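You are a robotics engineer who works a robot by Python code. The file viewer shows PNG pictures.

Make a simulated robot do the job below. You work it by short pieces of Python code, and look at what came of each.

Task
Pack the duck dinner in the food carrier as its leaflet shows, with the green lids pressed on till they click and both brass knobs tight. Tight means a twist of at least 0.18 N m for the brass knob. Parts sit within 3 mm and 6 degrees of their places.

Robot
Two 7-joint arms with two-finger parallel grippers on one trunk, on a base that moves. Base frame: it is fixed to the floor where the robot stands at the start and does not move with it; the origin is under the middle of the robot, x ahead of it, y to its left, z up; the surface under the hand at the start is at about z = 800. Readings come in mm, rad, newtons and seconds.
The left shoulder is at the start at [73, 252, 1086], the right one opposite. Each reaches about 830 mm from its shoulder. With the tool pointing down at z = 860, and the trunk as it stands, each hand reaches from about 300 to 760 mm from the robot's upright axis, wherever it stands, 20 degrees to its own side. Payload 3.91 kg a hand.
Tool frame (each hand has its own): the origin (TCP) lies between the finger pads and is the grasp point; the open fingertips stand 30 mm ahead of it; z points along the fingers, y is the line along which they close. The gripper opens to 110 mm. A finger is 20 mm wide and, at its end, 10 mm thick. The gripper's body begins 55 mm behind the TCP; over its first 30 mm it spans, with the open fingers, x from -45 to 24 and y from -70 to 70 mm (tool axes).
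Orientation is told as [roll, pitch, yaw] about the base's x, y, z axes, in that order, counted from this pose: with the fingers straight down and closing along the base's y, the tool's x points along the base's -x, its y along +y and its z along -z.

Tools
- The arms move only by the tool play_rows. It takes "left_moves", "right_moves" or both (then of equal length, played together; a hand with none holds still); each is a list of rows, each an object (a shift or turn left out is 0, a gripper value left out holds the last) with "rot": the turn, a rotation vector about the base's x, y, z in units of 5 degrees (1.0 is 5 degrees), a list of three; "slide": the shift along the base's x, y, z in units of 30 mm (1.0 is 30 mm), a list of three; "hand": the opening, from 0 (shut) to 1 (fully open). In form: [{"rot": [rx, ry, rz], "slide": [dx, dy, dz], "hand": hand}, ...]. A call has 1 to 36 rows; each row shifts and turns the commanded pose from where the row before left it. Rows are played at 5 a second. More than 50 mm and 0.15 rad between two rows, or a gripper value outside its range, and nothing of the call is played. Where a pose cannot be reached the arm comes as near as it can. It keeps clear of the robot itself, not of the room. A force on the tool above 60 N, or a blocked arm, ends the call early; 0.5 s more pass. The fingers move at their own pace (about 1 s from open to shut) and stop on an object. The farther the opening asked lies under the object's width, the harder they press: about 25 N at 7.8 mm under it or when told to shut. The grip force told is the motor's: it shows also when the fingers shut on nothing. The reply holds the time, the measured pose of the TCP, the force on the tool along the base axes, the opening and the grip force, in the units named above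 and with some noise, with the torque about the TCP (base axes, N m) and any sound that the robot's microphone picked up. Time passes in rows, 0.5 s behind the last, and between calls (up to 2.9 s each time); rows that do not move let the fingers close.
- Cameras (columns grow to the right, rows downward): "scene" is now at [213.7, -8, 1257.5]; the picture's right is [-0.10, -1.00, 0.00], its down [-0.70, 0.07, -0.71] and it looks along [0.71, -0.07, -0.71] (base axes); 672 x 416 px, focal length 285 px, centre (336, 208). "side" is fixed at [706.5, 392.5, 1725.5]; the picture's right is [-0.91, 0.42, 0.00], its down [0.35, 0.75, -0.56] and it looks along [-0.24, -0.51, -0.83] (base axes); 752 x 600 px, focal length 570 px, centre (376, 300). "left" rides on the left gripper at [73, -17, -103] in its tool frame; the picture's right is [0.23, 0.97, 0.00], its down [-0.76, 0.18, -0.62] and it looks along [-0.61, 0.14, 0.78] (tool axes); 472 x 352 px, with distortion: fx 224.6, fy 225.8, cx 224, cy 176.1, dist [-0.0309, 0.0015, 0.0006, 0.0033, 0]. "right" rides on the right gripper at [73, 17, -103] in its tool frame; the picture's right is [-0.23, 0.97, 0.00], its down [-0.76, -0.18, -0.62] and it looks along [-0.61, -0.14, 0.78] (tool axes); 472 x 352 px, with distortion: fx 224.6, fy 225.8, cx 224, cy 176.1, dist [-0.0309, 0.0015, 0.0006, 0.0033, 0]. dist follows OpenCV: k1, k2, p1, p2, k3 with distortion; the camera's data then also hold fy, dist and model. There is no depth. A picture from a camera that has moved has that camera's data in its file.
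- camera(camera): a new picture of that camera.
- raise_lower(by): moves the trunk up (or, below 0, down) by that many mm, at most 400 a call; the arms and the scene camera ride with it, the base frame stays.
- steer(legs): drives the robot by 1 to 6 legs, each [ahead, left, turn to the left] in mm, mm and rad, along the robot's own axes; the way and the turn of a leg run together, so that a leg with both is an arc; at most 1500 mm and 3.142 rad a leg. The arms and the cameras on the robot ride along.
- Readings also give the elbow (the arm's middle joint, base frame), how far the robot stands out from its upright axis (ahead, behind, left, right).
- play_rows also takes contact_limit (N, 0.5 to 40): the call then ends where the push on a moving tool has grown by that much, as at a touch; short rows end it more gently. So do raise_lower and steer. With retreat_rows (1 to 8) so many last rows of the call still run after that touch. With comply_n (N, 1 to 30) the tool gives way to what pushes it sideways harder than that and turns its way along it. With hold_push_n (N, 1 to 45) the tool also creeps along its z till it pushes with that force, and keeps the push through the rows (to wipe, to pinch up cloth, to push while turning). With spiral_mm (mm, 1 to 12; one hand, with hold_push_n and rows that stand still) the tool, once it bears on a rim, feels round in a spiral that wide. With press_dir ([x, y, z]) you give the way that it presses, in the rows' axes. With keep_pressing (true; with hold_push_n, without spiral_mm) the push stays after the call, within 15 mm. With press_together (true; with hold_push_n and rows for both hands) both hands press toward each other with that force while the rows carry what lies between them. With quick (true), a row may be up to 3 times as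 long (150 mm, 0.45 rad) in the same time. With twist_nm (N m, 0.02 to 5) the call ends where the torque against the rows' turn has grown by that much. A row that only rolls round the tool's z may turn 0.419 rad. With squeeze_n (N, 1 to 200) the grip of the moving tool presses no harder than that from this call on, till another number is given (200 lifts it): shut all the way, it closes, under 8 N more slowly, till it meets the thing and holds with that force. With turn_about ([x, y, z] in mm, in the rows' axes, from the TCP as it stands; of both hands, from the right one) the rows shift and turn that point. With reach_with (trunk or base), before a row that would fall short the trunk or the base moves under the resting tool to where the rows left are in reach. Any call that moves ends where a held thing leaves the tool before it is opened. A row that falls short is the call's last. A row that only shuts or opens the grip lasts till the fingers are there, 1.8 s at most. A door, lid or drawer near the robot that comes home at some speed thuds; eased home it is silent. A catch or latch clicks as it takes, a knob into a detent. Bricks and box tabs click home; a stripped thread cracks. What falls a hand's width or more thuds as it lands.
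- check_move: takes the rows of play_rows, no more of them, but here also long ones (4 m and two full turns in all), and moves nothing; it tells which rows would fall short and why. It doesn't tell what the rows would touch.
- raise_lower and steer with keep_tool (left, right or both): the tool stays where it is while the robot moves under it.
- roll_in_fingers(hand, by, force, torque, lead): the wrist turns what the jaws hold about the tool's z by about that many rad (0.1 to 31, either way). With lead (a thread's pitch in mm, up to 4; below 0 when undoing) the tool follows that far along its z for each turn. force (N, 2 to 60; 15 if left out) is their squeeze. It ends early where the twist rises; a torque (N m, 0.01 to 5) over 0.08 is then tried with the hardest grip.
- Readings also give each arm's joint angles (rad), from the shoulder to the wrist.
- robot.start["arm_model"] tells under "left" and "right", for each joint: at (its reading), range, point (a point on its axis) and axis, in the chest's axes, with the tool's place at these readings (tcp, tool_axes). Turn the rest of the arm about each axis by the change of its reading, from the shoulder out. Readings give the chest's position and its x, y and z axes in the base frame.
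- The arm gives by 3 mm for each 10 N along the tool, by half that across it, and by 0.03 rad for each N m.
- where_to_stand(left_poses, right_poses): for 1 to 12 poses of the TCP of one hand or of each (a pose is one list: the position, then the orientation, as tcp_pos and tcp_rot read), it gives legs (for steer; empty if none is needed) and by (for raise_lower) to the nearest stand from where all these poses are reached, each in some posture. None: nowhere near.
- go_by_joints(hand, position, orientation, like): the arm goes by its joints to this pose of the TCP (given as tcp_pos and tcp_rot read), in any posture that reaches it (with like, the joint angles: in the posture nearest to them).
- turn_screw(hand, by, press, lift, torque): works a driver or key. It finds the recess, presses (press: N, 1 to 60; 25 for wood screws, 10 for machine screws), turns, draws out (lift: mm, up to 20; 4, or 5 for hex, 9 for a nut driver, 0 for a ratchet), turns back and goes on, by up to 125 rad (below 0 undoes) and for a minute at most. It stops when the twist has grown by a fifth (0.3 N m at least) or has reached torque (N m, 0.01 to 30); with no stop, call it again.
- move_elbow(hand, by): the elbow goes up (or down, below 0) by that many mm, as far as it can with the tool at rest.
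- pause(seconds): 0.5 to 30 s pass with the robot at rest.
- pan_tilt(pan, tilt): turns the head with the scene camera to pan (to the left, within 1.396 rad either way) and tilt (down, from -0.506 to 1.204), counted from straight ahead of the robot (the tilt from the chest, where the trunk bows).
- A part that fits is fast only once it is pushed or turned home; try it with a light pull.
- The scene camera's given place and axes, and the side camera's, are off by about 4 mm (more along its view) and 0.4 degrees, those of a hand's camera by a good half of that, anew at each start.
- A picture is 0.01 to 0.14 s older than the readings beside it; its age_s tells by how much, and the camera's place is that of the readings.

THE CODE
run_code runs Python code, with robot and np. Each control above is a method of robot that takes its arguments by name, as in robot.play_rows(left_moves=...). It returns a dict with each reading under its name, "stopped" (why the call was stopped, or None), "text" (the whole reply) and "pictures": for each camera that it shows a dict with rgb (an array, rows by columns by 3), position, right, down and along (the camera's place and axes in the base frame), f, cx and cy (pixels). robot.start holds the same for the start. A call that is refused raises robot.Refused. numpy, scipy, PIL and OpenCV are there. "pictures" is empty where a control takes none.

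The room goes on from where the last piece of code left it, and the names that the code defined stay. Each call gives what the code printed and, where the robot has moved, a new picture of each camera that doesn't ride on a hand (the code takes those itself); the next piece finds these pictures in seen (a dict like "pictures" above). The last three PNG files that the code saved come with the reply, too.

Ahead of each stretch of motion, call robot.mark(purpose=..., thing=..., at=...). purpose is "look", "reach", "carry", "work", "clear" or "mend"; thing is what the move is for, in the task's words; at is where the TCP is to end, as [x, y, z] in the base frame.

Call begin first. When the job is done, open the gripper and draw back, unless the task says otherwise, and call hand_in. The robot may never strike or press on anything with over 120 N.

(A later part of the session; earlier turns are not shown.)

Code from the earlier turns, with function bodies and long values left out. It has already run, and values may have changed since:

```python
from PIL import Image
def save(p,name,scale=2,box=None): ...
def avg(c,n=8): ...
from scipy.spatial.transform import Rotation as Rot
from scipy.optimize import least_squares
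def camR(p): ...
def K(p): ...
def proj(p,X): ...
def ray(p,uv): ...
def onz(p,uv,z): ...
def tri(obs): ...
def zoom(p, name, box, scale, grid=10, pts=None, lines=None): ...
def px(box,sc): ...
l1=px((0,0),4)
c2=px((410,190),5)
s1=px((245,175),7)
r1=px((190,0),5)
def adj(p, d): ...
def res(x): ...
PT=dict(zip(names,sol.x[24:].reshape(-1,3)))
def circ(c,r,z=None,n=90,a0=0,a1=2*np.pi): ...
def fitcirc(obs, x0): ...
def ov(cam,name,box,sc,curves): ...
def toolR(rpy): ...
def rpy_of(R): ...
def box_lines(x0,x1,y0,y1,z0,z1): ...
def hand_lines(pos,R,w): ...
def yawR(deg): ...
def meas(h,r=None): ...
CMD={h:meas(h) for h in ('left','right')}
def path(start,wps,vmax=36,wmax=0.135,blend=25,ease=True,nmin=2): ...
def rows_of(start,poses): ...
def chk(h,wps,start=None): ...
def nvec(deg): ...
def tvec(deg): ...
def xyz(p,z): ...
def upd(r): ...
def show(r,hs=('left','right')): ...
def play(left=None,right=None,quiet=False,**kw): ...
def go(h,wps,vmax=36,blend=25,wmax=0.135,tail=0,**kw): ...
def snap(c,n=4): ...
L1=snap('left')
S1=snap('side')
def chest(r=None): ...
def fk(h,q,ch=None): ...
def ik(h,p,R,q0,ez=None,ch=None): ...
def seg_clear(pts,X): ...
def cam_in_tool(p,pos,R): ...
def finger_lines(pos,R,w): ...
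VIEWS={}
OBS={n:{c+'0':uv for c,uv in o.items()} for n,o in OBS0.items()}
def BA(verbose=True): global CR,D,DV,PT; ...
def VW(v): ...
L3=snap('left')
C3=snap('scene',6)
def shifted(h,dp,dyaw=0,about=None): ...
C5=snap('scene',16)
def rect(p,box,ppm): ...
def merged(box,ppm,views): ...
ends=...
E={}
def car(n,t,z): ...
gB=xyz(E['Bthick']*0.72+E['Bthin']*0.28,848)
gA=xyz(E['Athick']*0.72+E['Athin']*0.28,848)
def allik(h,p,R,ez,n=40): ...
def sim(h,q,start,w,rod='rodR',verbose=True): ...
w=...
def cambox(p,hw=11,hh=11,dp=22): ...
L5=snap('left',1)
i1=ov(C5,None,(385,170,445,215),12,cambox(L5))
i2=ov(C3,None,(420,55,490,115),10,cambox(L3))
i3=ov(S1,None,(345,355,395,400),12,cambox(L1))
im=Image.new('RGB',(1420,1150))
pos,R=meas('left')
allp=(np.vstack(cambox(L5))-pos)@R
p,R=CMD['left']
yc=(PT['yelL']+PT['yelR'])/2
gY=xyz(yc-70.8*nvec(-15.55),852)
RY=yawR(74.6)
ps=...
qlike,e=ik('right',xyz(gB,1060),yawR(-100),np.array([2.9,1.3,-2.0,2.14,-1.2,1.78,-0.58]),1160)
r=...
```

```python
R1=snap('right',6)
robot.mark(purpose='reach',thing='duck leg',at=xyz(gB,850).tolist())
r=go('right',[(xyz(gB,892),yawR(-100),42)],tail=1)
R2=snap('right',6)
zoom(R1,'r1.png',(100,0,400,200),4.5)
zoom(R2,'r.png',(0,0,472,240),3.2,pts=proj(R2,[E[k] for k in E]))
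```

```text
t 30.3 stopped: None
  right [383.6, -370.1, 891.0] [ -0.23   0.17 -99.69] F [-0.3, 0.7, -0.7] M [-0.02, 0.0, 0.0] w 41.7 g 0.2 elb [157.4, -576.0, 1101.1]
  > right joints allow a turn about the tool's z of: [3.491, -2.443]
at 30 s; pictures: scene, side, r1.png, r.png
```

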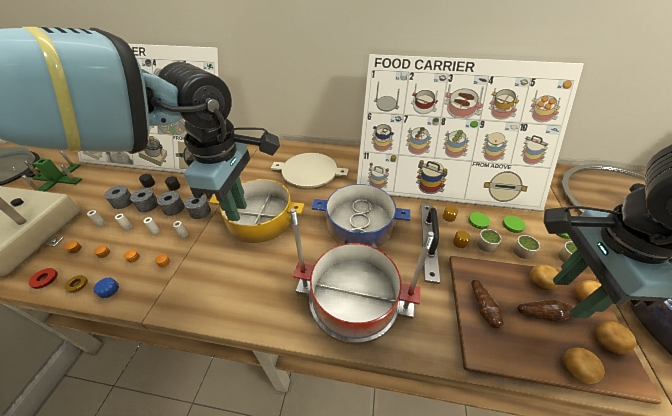

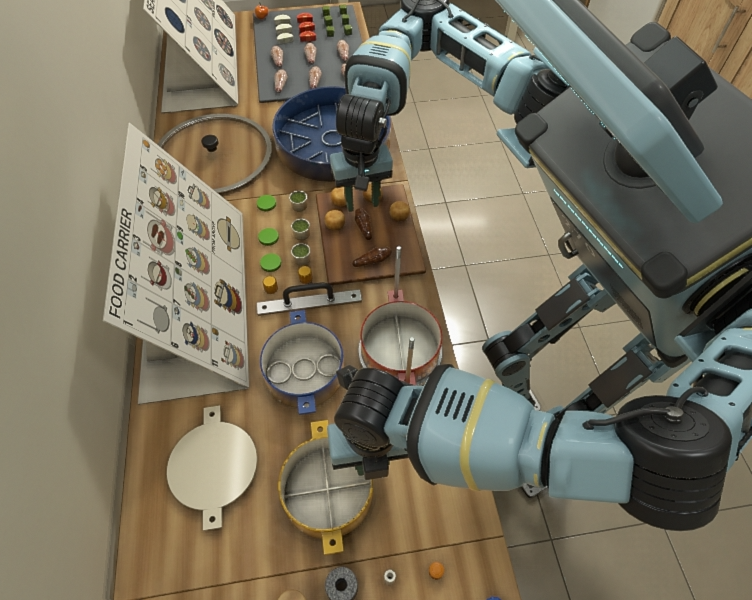

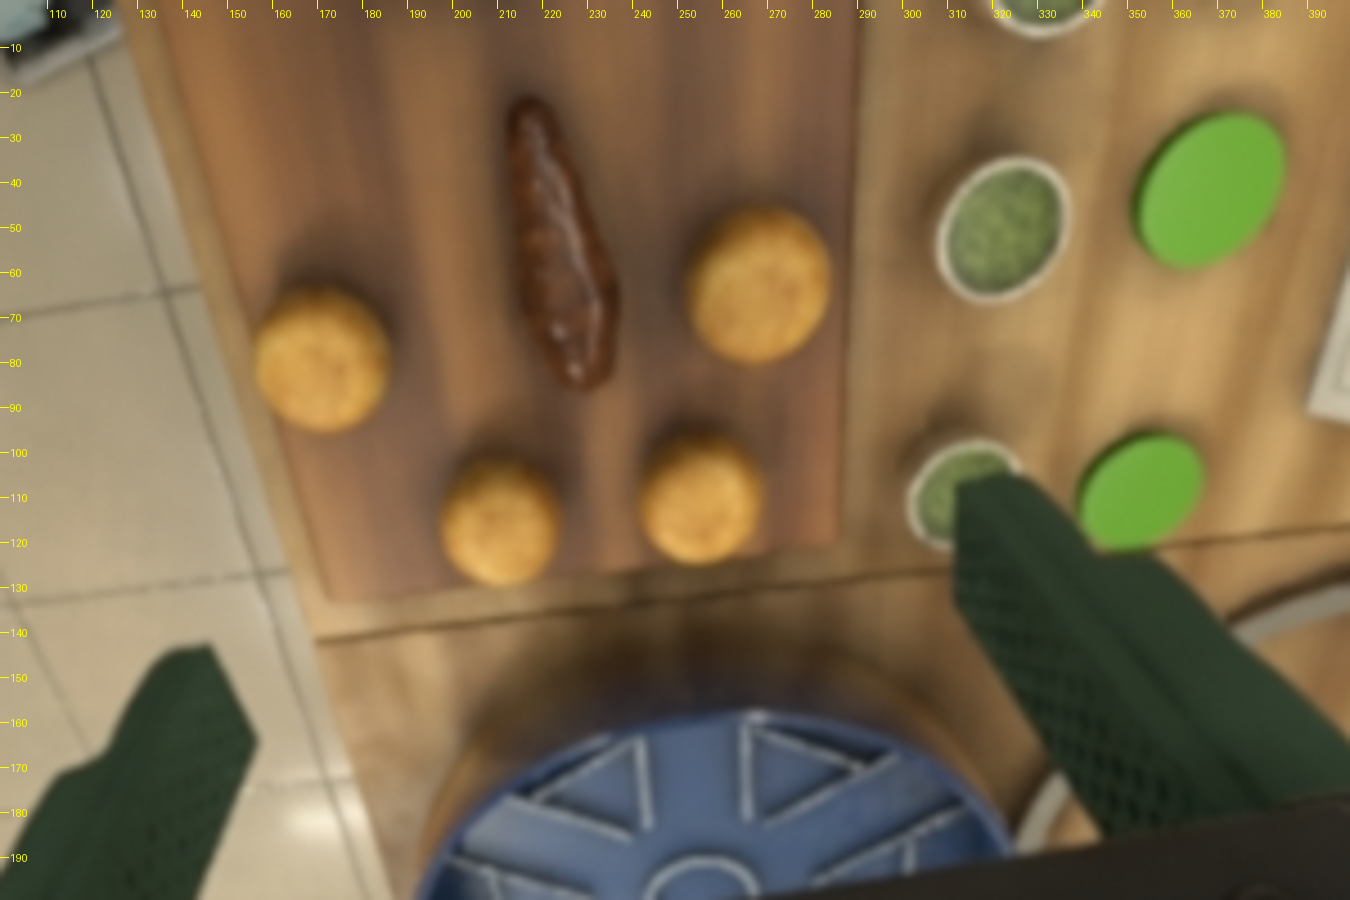

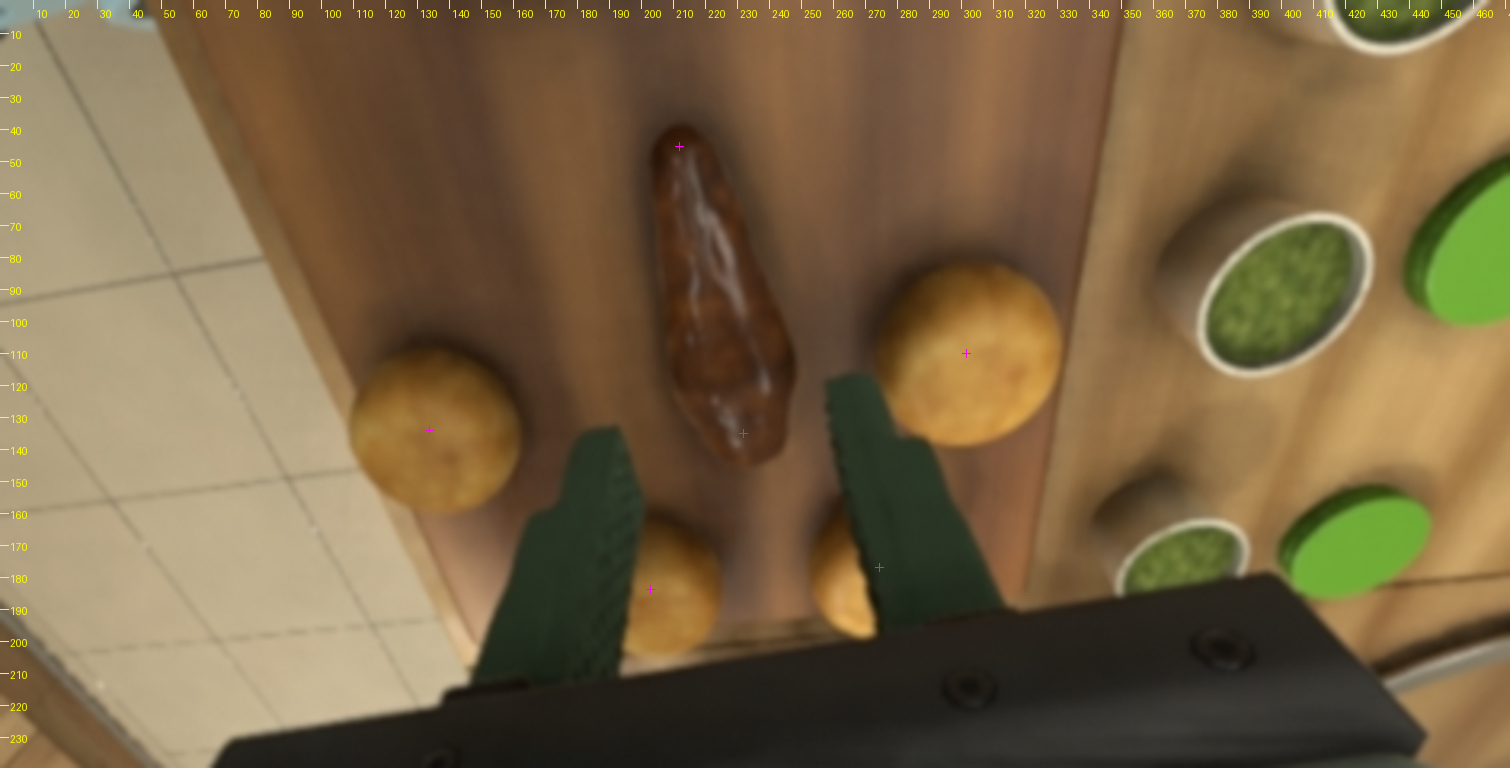

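```python
VIEWS.update(R1=R1['raw'],R2=R2['raw'])
ra=px((100,0),4.5); rb=px((0,0),3.2)
OBS['cup2']['R1']=ra(1003,230); OBS['lid2']['R1']=ra(1213,191); OBS['lid3']['R1']=ra(1143,492)
OBS['lid3']['R2']=rb(1360,543); OBS['cup2']['R2']=rb(1283,297)
for k,v0 in (('p1','CSLR'),('p2','CSR'),('p3','CSR'),('p4','CSR')):
    OBS[k]={c+'0':o[1] for c,o in zip(v0,ends[k])}
OBS['p1'].update(R1=ra(760,285),R2=rb(970,353)); OBS['p2']['R1']=ra(702,500); OBS['p3']['R1']=ra(501,523); OBS['p4'].update(R1=ra(322,359),R2=rb(435,430))
BA()
from scipy.spatial import ConvexHull
def sdist(pts2,q):
    h=ConvexHull(pts2); return (np.array(q)@h.equations[:,:2].T+h.equations[:,2]).max(1)
def leg_pts(pose,sh):
    x,y,z,a=pose; L,sw,w,h,wt,wb,sb,tp=sh
    an=np.linspace(0,2*np.pi,24,endpoint=False); out=[]
    for s,ww in ((-L/2,wb*0.45),(-L/2+sb,wb),(sw,w),(L/2-sb,wt),(L/2,wt*0.45)):
        zc=z+tp*s
        out.append(np.c_[np.full(24,s),ww*np.cos(an),zc+ww*h*np.sin(an)])
    Pp=np.vstack(out); return Pp@Rot.from_euler('z',a,degrees=True).as_matrix().T+[x,y,0]
silB={'R2':[rb(*q) for q in [(682,123),(660,137),(651,165),(657,240),(664,320),(672,385),(700,435),(725,461),(750,467),(775,458),(787,430),(796,370),(778,305),(745,230),(712,150)]],
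'R1':[ra(*q) for q in [(528,96),(509,120),(511,200),(522,295),(545,360),(582,391),(608,372),(620,295),(595,215),(555,120)]],
'C0':[c2(*q) for q in [(546,590),(565,567),(650,557),(735,546),(800,563),(834,600),(815,632),(760,650),(660,632),(565,612)]],
'S0':[s1(*q) for q in [(805,229),(775,250),(770,300),(810,380),(845,440),(867,453),(887,430),(880,350),(868,285),(838,240)]],
'L0':[l1(*q) for q in [(66,70),(85,48),(130,47),(200,85),(275,125),(290,148),(270,163),(190,148),(125,133),(78,100)]]}
silA={'C0':[c2(*q) for q in [(332,445),(313,465),(330,535),(355,615),(410,673),(447,689),(473,662),(466,605),(410,520),(355,455)]],
'S0':[s1(*q) for q in [(754,618),(775,642),(860,630),(950,610),(1012,565),(1027,535),(1000,508),(935,508),(850,555),(770,595)]],
'L0':[l1(*q) for q in [(395,104),(372,125),(363,175),(380,245),(397,302),(414,316),(431,298),(438,240),(442,190),(425,125)]],
'R0':[r1(*q) for q in [(646,299),(618,320),(602,380),(607,470),(662,490),(687,375),(675,320)]]}
def f(x):
    r=[]
    for pose,sil in ((x[:4],silB),(np.r_[x[4:6],x[2],x[6]],silA)):
        Pp=leg_pts(pose,x[7:])
        for v,q in sil.items(): r+=list(sdist(proj(VW(v),Pp),q))
    return np.array(r)
s=least_squares(f,[387,-355,821,80,409,-267,0, 84,-18,14,0.85,7.5,9.5,4,-0.04],loss='soft_l1',f_scale=0.5)
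print(s.x,np.std(s.fun)); LEGSH=s.x[7:]; legB=s.x[:4]; legA=np.r_[s.x[4:6],s.x[2],s.x[6]]
Pp=leg_pts(legB,LEGSH); print(Pp[:,2].min(),Pp[:,2].max())
def hull_line(p,Pp): q=proj(p,Pp); h=ConvexHull(q).vertices; return q[np.r_[h,h[0]]]
V=VW('R2'); zoom(V,'r.png',(130,20,330,220),6,lines=[hull_line(V,Pp)]+[proj(V,l) for l in finger_lines(*meas('right'),41.7)])
```

```text
C [-1.79  3.14  1.01] [ 0.33 -0.25  0.57]
S [-0.03 -1.85  3.41] [ 0.09  0.1  -0.17]
L [-0.82 -0.85  0.77] [-0.2   0.12 -0.16]
R [-1.7   1.82 -3.03] [-0.02 -0.03 -0.  ]
C0 [-0.01  0.18 -0.07] [ 0.01 -0.    0.  ]
S0 [-0. -0.  0.] [ 0. -0. -0.]
L0 [ 0.09  0.16 -0.34] [-0.01  0.02 -0.  ]
R0 [-0.1   0.1   0.04] [-0.   -0.01  0.  ]
L1 [-1.04 -0.04  0.45] [-0.01 -0.03 -0.01]
L3 [ 0.35 -0.27 -0.02] [ 0.01  0.02 -0.  ]
C3 [-0.09 -0.04  0.1 ] [ 0.   -0.    0.01]
S3 [ 0. -0. -0.] [ 0.  0. -0.]
R1 [-0.06 -0.14  0.11] [ 0.01 -0.01  0.  ]
R2 [-0.04  0.27 -0.3 ] [-0.01  0.02 -0.  ]
redL [521.83 246.1  846.12] {}
redR [475.17  78.42 846.14] {}
yelL [686.84 205.26 846.1 ] {}
yelR [640.43  37.84 846.25] {}
bluL [645.23 -10.88 845.9 ] {}
bluR [ 598.5  -178.32  846.07] {}
covL [840.95  90.59 812.51] {}
covR [795.21 -77.21 812.53] {}
hanN [ 477.21 -204.74  807.8 ] {}
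hanF [ 644.84 -251.38  807.86] {}
rodL [477.35  25.74 997.47] {}
rodR [ 419.32 -138.38  997.59] {}
rodLb [477.33  25.8  810.91] {}
rodRb [ 419.32 -138.38  810.84] {}
cup1 [ 535.37 -337.71  827.83] {}
cup2 [ 511.84 -401.55  827.3 ] {'C0': [0.5, -0.0], 'R2': [0.1, -0.7]}
cup3 [ 487.99 -480.46  827.69] {}
lid1 [ 597.62 -352.25  807.97] {}
lid2 [ 579.88 -420.15  807.84] {}
lid3 [ 552.8  -514.28  807.72] {}
yelX [663.31 121.69 810.9 ] {'L0': [1.4, 1.2], 'L1': [0.1, -0.5]}
hL [ 479.46   25.54 1012.46] {}
hR [ 422.93 -138.98 1012.49] {}
p1 [ 440.5  -388.82  825.38] {}
p2 [ 402.71 -447.63  824.16] {}
p3 [ 333.95 -428.23  824.47] {}
p4 [ 303.78 -354.57  824.98] {}
{'redrim': array([498.56, 162.33, 851.56,  70.88]), 'yelrim': array([663.61, 121.52, 851.06,  70.72])}
redL 174.1 [498.5  162.26 846.13] -15.55
yelL 173.7 [663.64 121.55 846.18] -15.5
bluL 173.8 [621.87 -94.6  845.98] -15.6
covL 173.9 [818.08   6.69 812.52] -15.25
hanF 174.0 [ 561.02 -228.06  807.83] -105.55
rodL 174.1 [448.34 -56.32 997.53] -19.47
rodLb 174.1 [448.32 -56.29 810.87] -19.46
hL 174.0 [ 451.19  -56.72 1012.48] -18.96
[ 386.54 -356.98  820.89   81.29  409.01 -267.17   -0.66   82.87  -14.37   16.45    0.93    6.9     9.52    4.68   -0.04] 0.4946571439436698
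806.3062568835596 836.7488812043634
at 30 s; pictures: r.png
```

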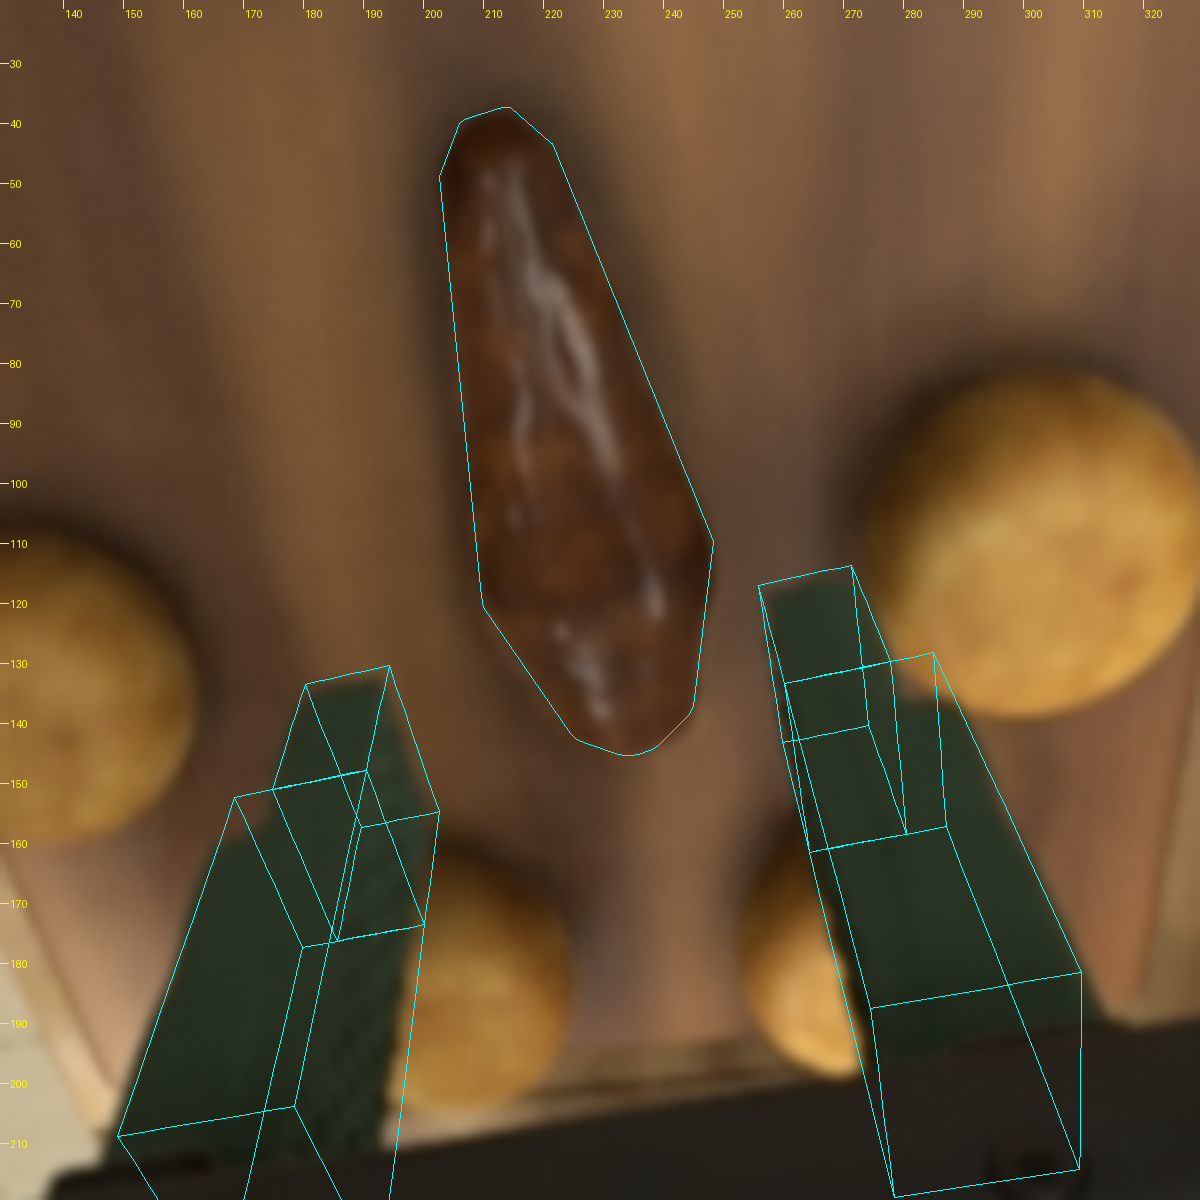

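```python
SG=-14.5
gB=xyz(legB[:3]+SG*nvec(legB[3]),849); RB=yawR(legB[3]-180-0.3)
off=meas('right')[0]-CMD['right'][0]; print(off)
gBc=gB-off*[1,1,0.5]
robot.mark(purpose='reach',thing='duck leg',at=gB.tolist())
ps=path(CMD['right'],[(gBc+[0,0,22],RB,None),(gBc,RB,None)],vmax=16,blend=8)+[(gBc,RB,None),(gBc,RB,0),(gBc,RB,0)]
r=play(right=ps,squeeze_n=12)
R3=snap('right',4)
zoom(R3,'r.png',(130,20,330,220),6,lines=[hull_line(R3,leg_pts(legB,LEGSH))])
GB=meas('right'); print(gB)
```

```text
[-0.73 -0.22 -1.  ]
t 32.7 stopped: None
  right [385.5, -371.0, 849.8] [  0.17   0.11 -99.12] F [0.6, -0.5, -1.0] M [0.03, 0.0, 0.0] w 31.1 g 11.9 elb [159.2, -576.6, 1092.2]
  > left_mean force: [-0.02, 0.0, -0.17]
  > right_mean force: [0.02, -0.37, 0.06]
  > right joints allow a turn about the tool's z of: [3.491, -2.269]
[ 384.34 -371.31  849.  ]
at 33 s; pictures: scene, side, r.png
```

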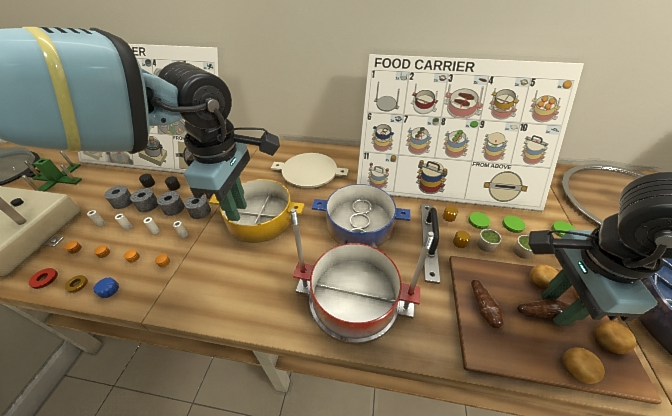

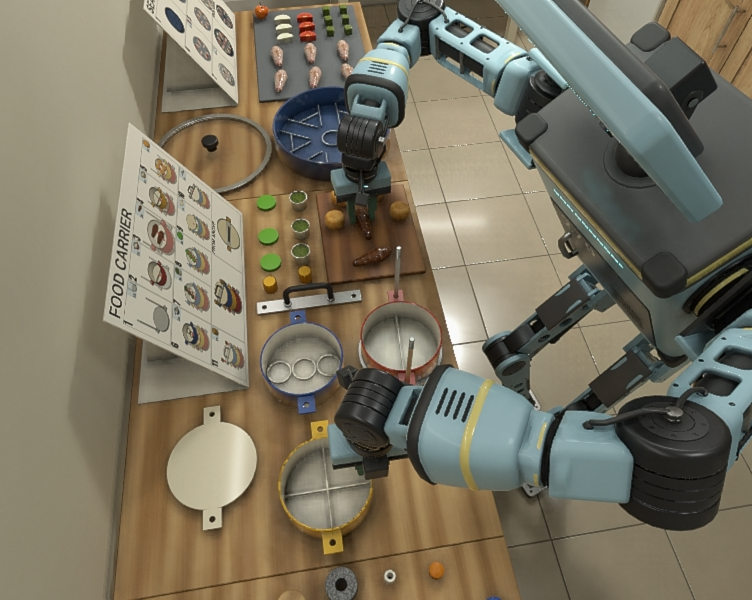

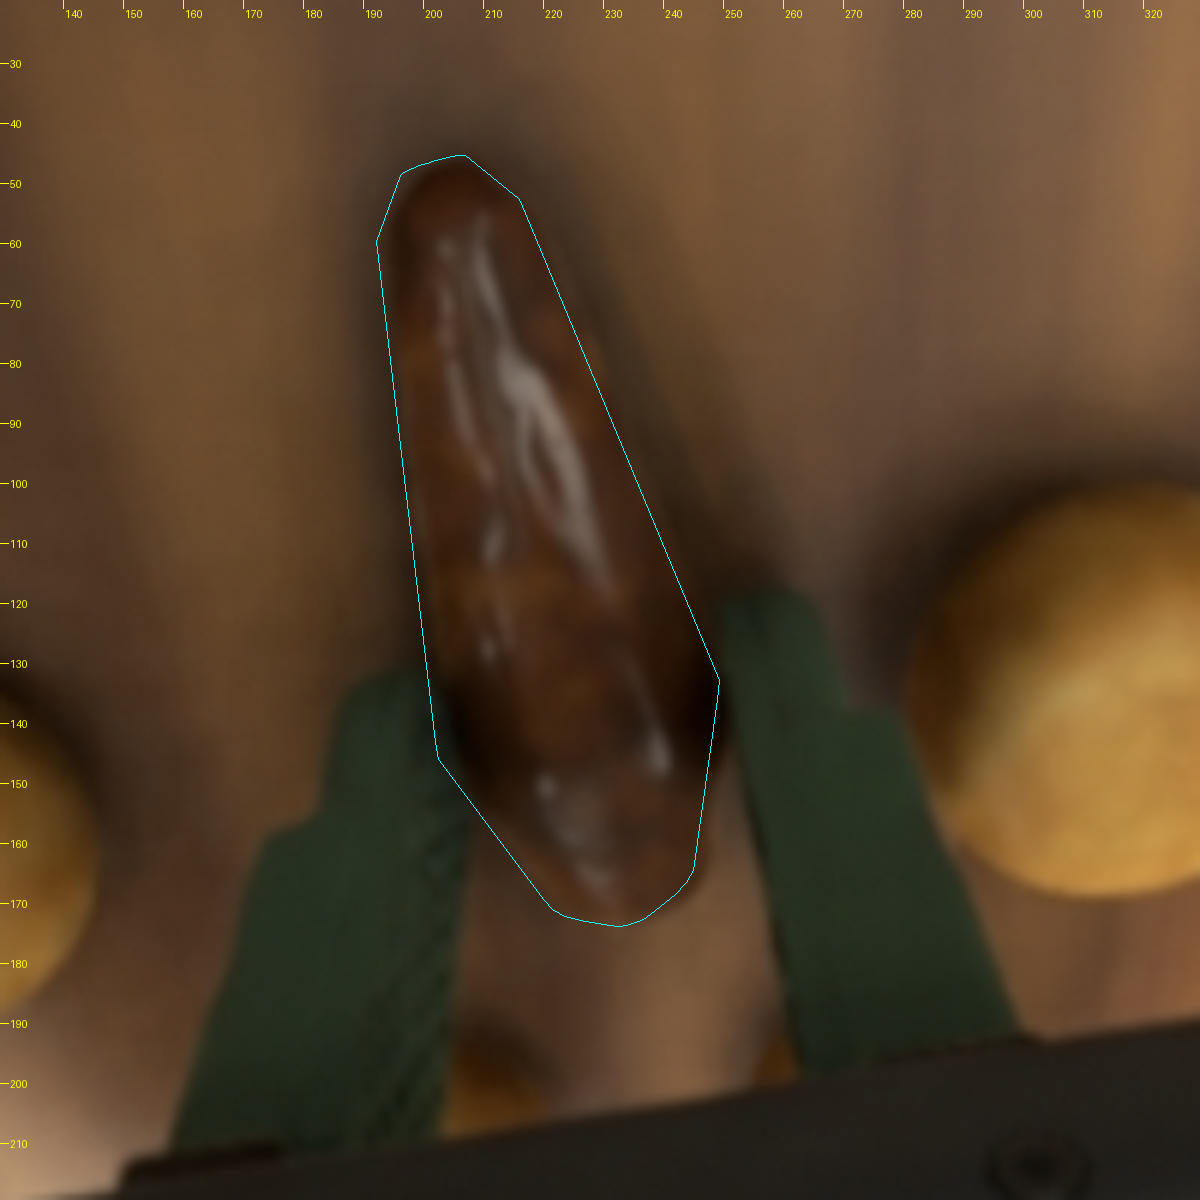

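```python
BC=(PT['rodL']+PT['rodR'])/2; BY=-19.46
Rp=yawR(BY-90-0.3)
tgt=car(22.6,SG,856.5)
robot.mark(purpose='carry',thing='duck leg',at=tgt.tolist())
r=go('right',[(xyz(gBc,945),RB,None),(car(68,-115,960),Rp,None),(xyz(tgt,958),Rp,None),(xyz(tgt,895),Rp,None)],blend=35,vmax=32,tail=2)
pts=fk('right',r['right_joint angles'])[2]; print(r['right_joint angles'],np.round(seg_clear(pts,PT['rodR'])))
q=sim('right',r['right_joint angles'],CMD['right'],[(tgt,Rp)])
R4=snap('right',4); C6=snap('scene',4)
def potlines(z0): return [circ(BC,69,z0+52),circ(BC,72,z0+52),np.linspace(car(0,-69,z0+11),car(0,69,z0+11),10),circ(BC,69,z0+3)]
def carried(Pp,G0,G1): return (Pp-G0[0])@G0[1]@G1[1].T+G1[0]
LB=leg_pts(np.r_[legB[:3]+[0.9,0.2,0],legB[3]],LEGSH)
zoom(R4,'r.png',(60,0,400,240),4,lines=[hull_line(R4,carried(LB,GB,meas('right')))]+[proj(R4,l) for l in potlines(811.5)])
zoom(C6,'c.png',(260,160,470,350),6,lines=[hull_line(C6,carried(LB,GB,meas('right')))]+[proj(C6,l) for l in potlines(811.5)])
```

```text
t 36.6 stopped: None
  right [464.1, -77.2, 895.9] [  -0.17    0.23 -109.61] F [-1.2, 0.1, -0.6] M [0.01, -0.01, -0.02] w 31.0 g 11.6 elb [378.9, -367.5, 1151.9]
  > left_mean force: [0.03, 0.33, -0.33]
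  > right_mean force: [0.1, -0.01, -0.78]
  > right joints allow a turn about the tool's z of: [3.142, -3.142]
[2.334, 0.44, -1.848, 1.868, -1.419, 1.339, 0.155] [ 50. 103.]
[465. -78. 856.] 0.0 [ 2.27  0.42 -1.89  1.86 -1.49  1.29  0.17] [ 385. -364. 1130.] [55. 72.]
at 37 s; pictures: scene, side, r.png, c.png
```

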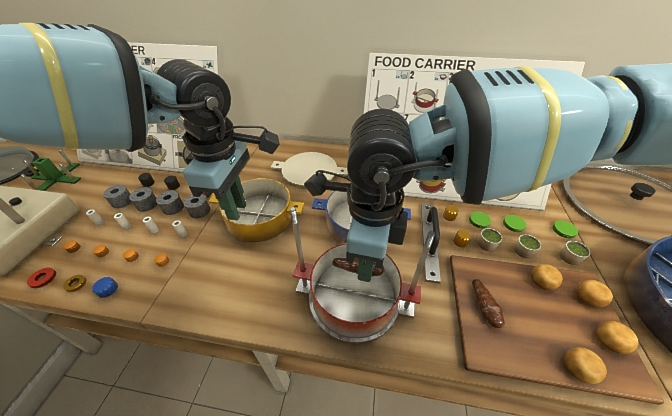

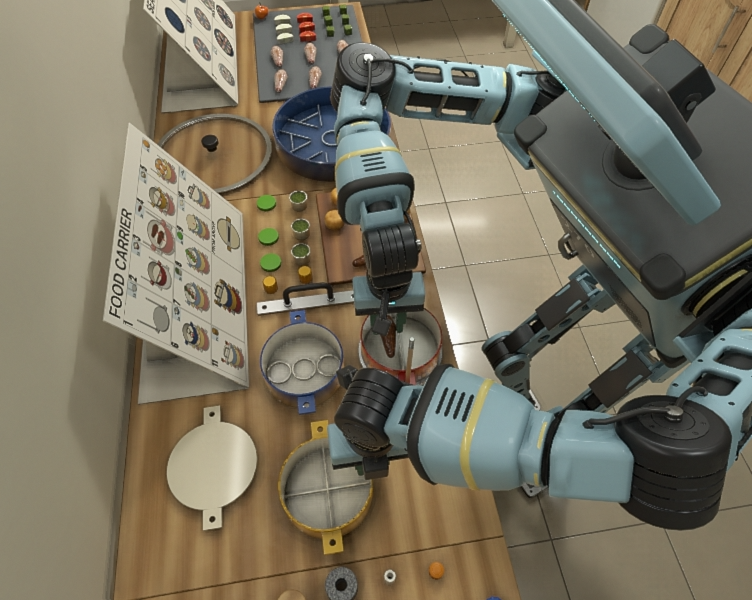

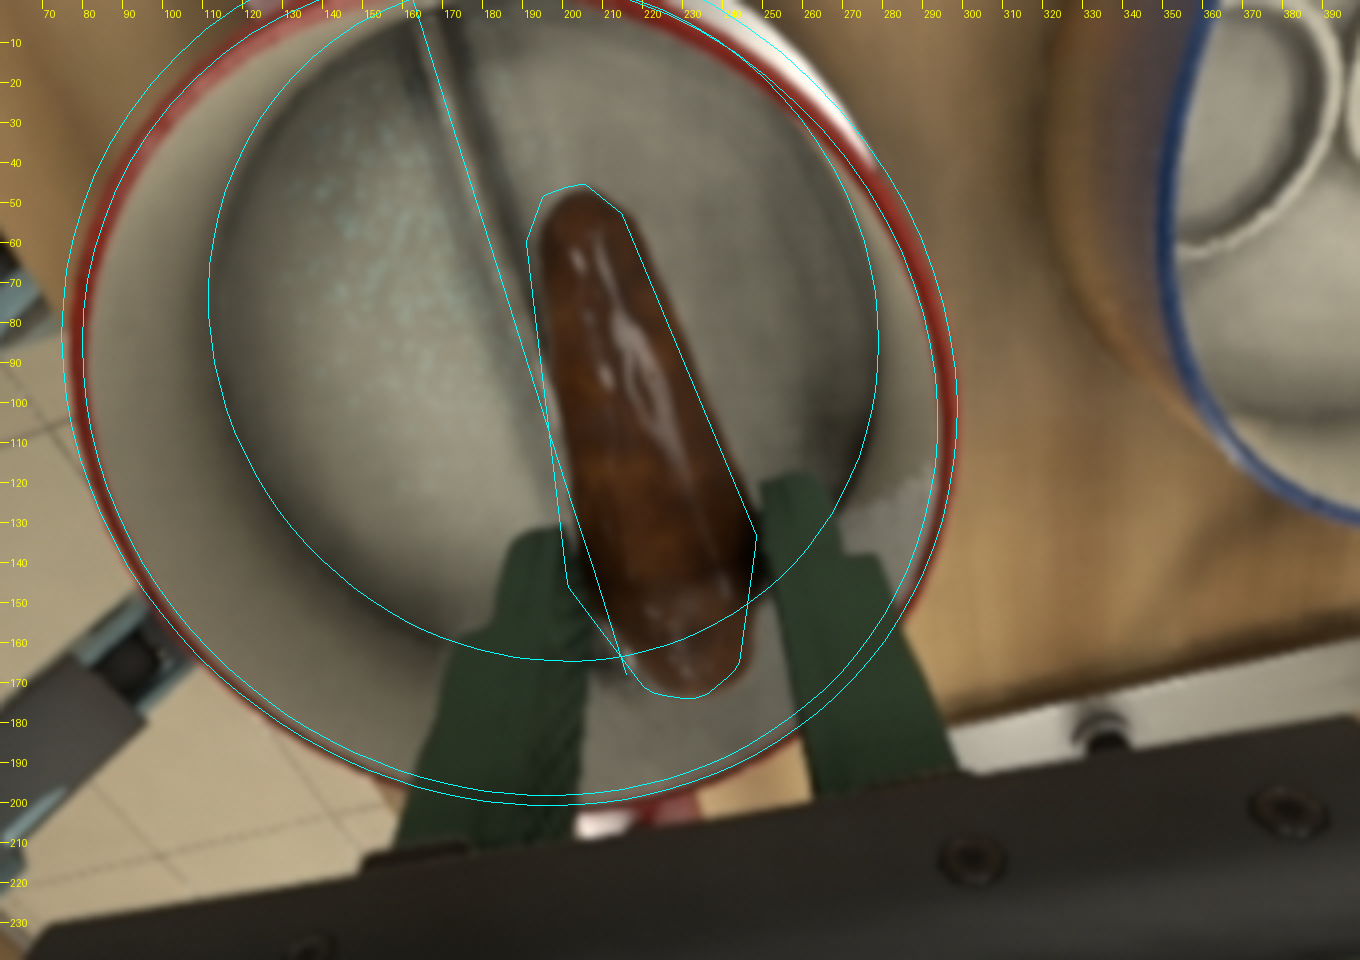

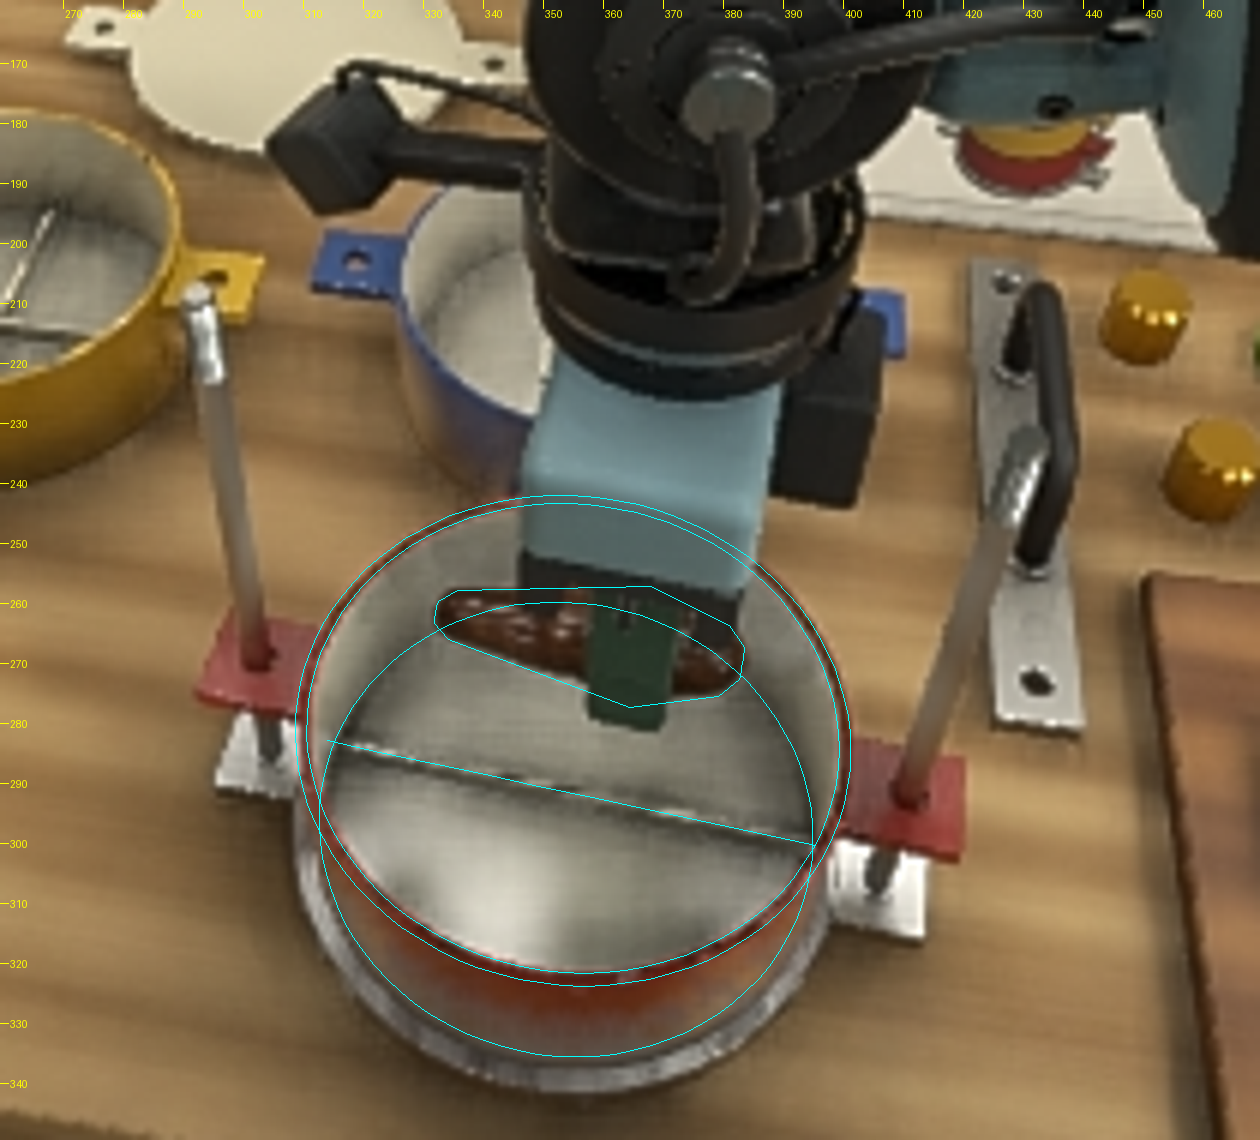

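```python
p,R=CMD['right']; p=p+0.5*nvec(BY)
r=go('right',[(xyz(p,866),R,None)],vmax=14,quiet=True)
r=play(right=[(xyz(p,z),R,None) for z in (863,861,859.5,858,856.5,855,853.5,852)],contact_limit=2.5)
R4=snap('right',4); C6=snap('scene',4)
zoom(R4,'r.png',(60,0,400,240),4,lines=[proj(R4,l) for l in potlines(811.5)]+[hull_line(R4,leg_pts(np.r_[car(22,0,828)[:3],BY+90],LEGSH))])
```

```text
t 40.2 stopped: stopped in row 8 (right hand): the force on the tool changed by as much as was asked; the commanded pose now lies on the row's line, as far along as the tool got
  right [465.5, -77.7, 854.1] [  -0.29    0.11 -109.61] F [-0.5, 0.3, 1.1] M [0.02, 0.02, 0.02] w 31.0 g 11.0 elb [386.7, -365.1, 1125.8]
  > right joints allow a turn about the tool's z of: [2.793, -3.142]
  > stopped in row 8 (right hand): the force on the tool changed by as much as was asked; the commanded pose now lies on the row's line, as far along as the tool got
at 40 s; pictures: scene, side, r.png
```

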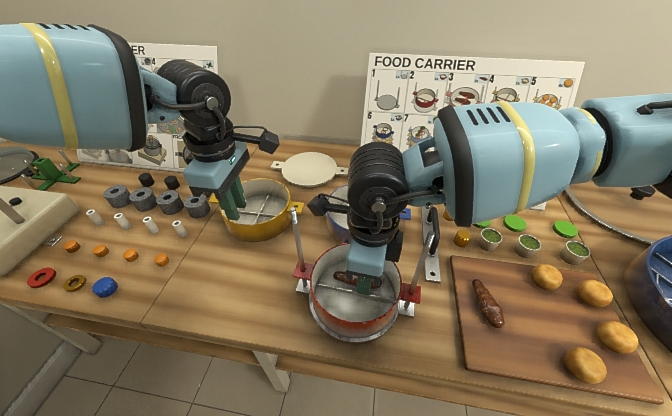

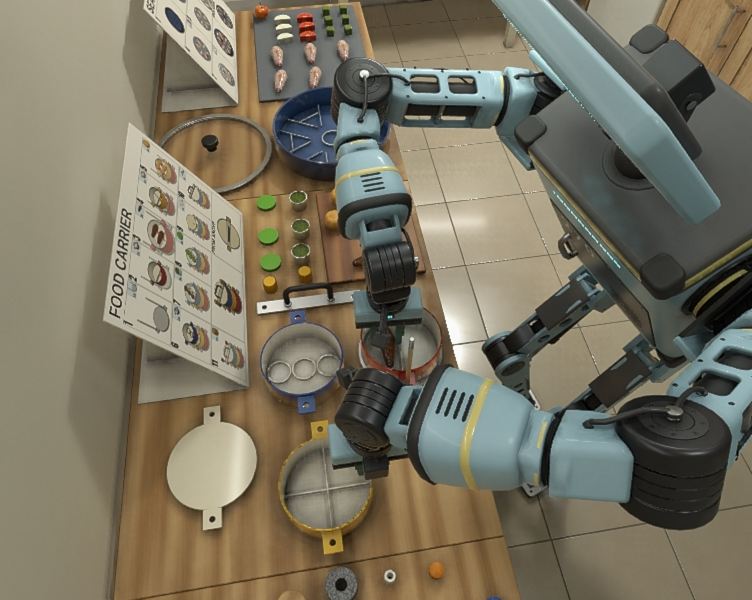

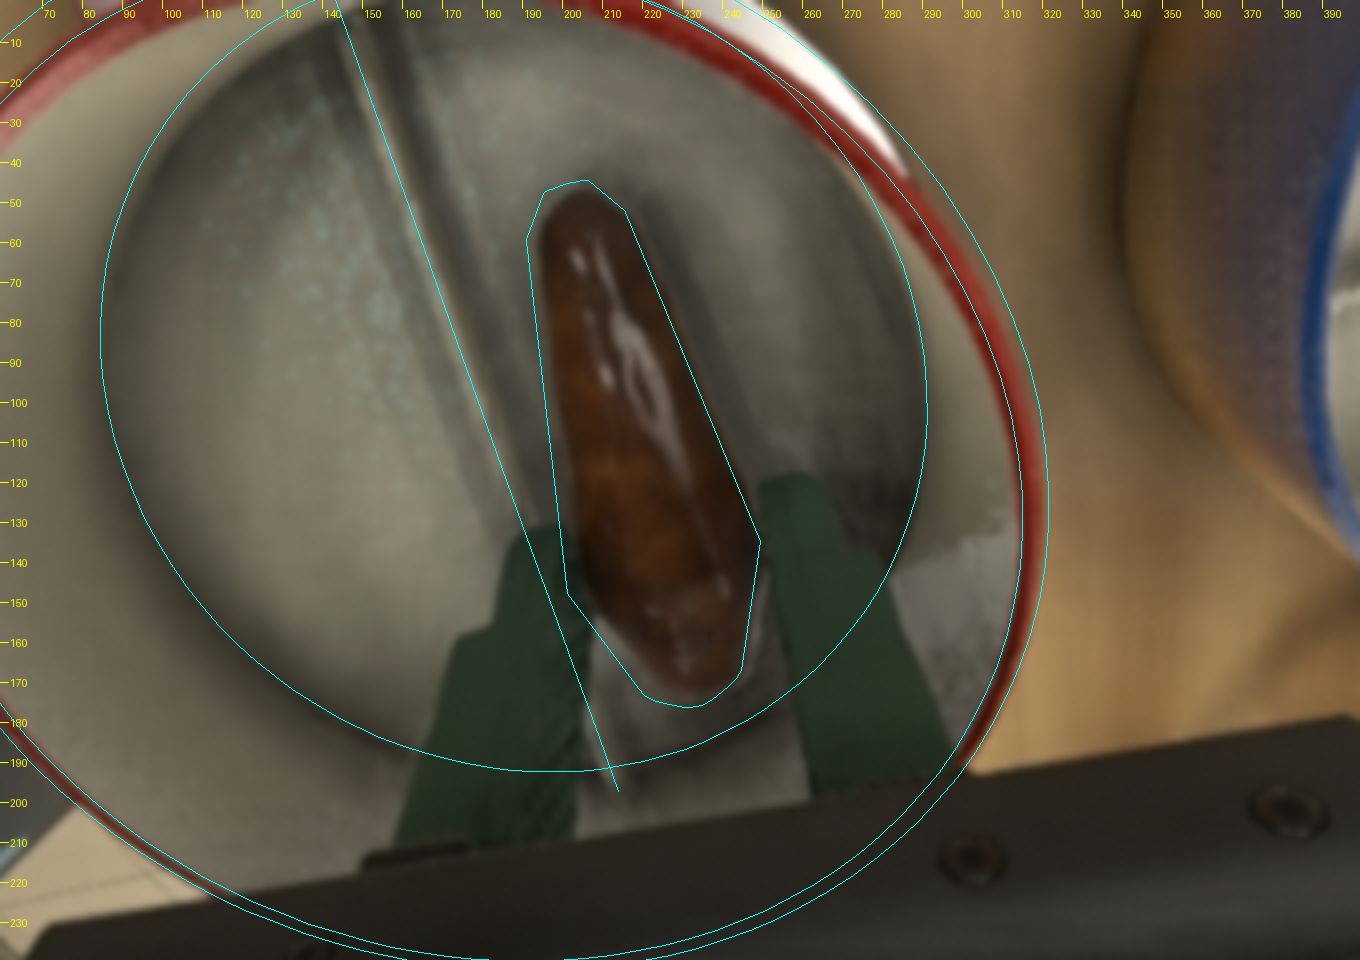

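```python
def tilt(R,deg): return R@Rot.from_euler('y',deg,degrees=True).as_matrix()
p,R=CMD['right']; p=p-1.0*nvec(BY)+[0,0,0.3]
RA=tilt(yawR(legA[3]-180),6); gA=xyz(legA[:3]-17.2*nvec(legA[3]),850.5)
robot.mark(purpose='clear',thing='duck leg',at=xyz(p,960).tolist())
r=play(right=[(p,R,None),(p,R,None),(p,R,38),(p,R,38)]+path((p,R),[(xyz(p,885),R,38)],vmax=20,ease=False),quiet=True)
robot.mark(purpose='reach',thing='duck leg',at=gA.tolist())
r=go('right',[(xyz(p,962),R,42),(car(68,-110,962),yawR(-135),42),(xyz(gA,950),RA,42),(xyz(gA,892),RA,42)],blend=35,tail=1)
R5=snap('right',6); C7=snap('scene',6)
zoom(R5,'r.png',(130,20,330,220),6,lines=[hull_line(R5,leg_pts(legA,LEGSH))]+[proj(R5,l) for l in finger_lines(*meas('right'),41.7)])
zoom(C7,'c.png',(290,230,430,345),9,lines=[hull_line(C7,leg_pts(np.r_[car(22,0,825.3),BY+90],LEGSH))]+[proj(C7,l) for l in potlines(811.5)])
```

```text
t 45.9 stopped: None
  right [392.2, -266.2, 891.1] [  0.4    6.07 179.11] F [0.3, 0.0, 0.7] M [0.0, 0.03, -0.04] w 42.6 g 0.1 elb [238.1, -538.8, 1133.5]
  > right joints allow a turn about the tool's z of: [1.745, -4.189]
at 46 s; pictures: scene, side, r.png, c.png
```

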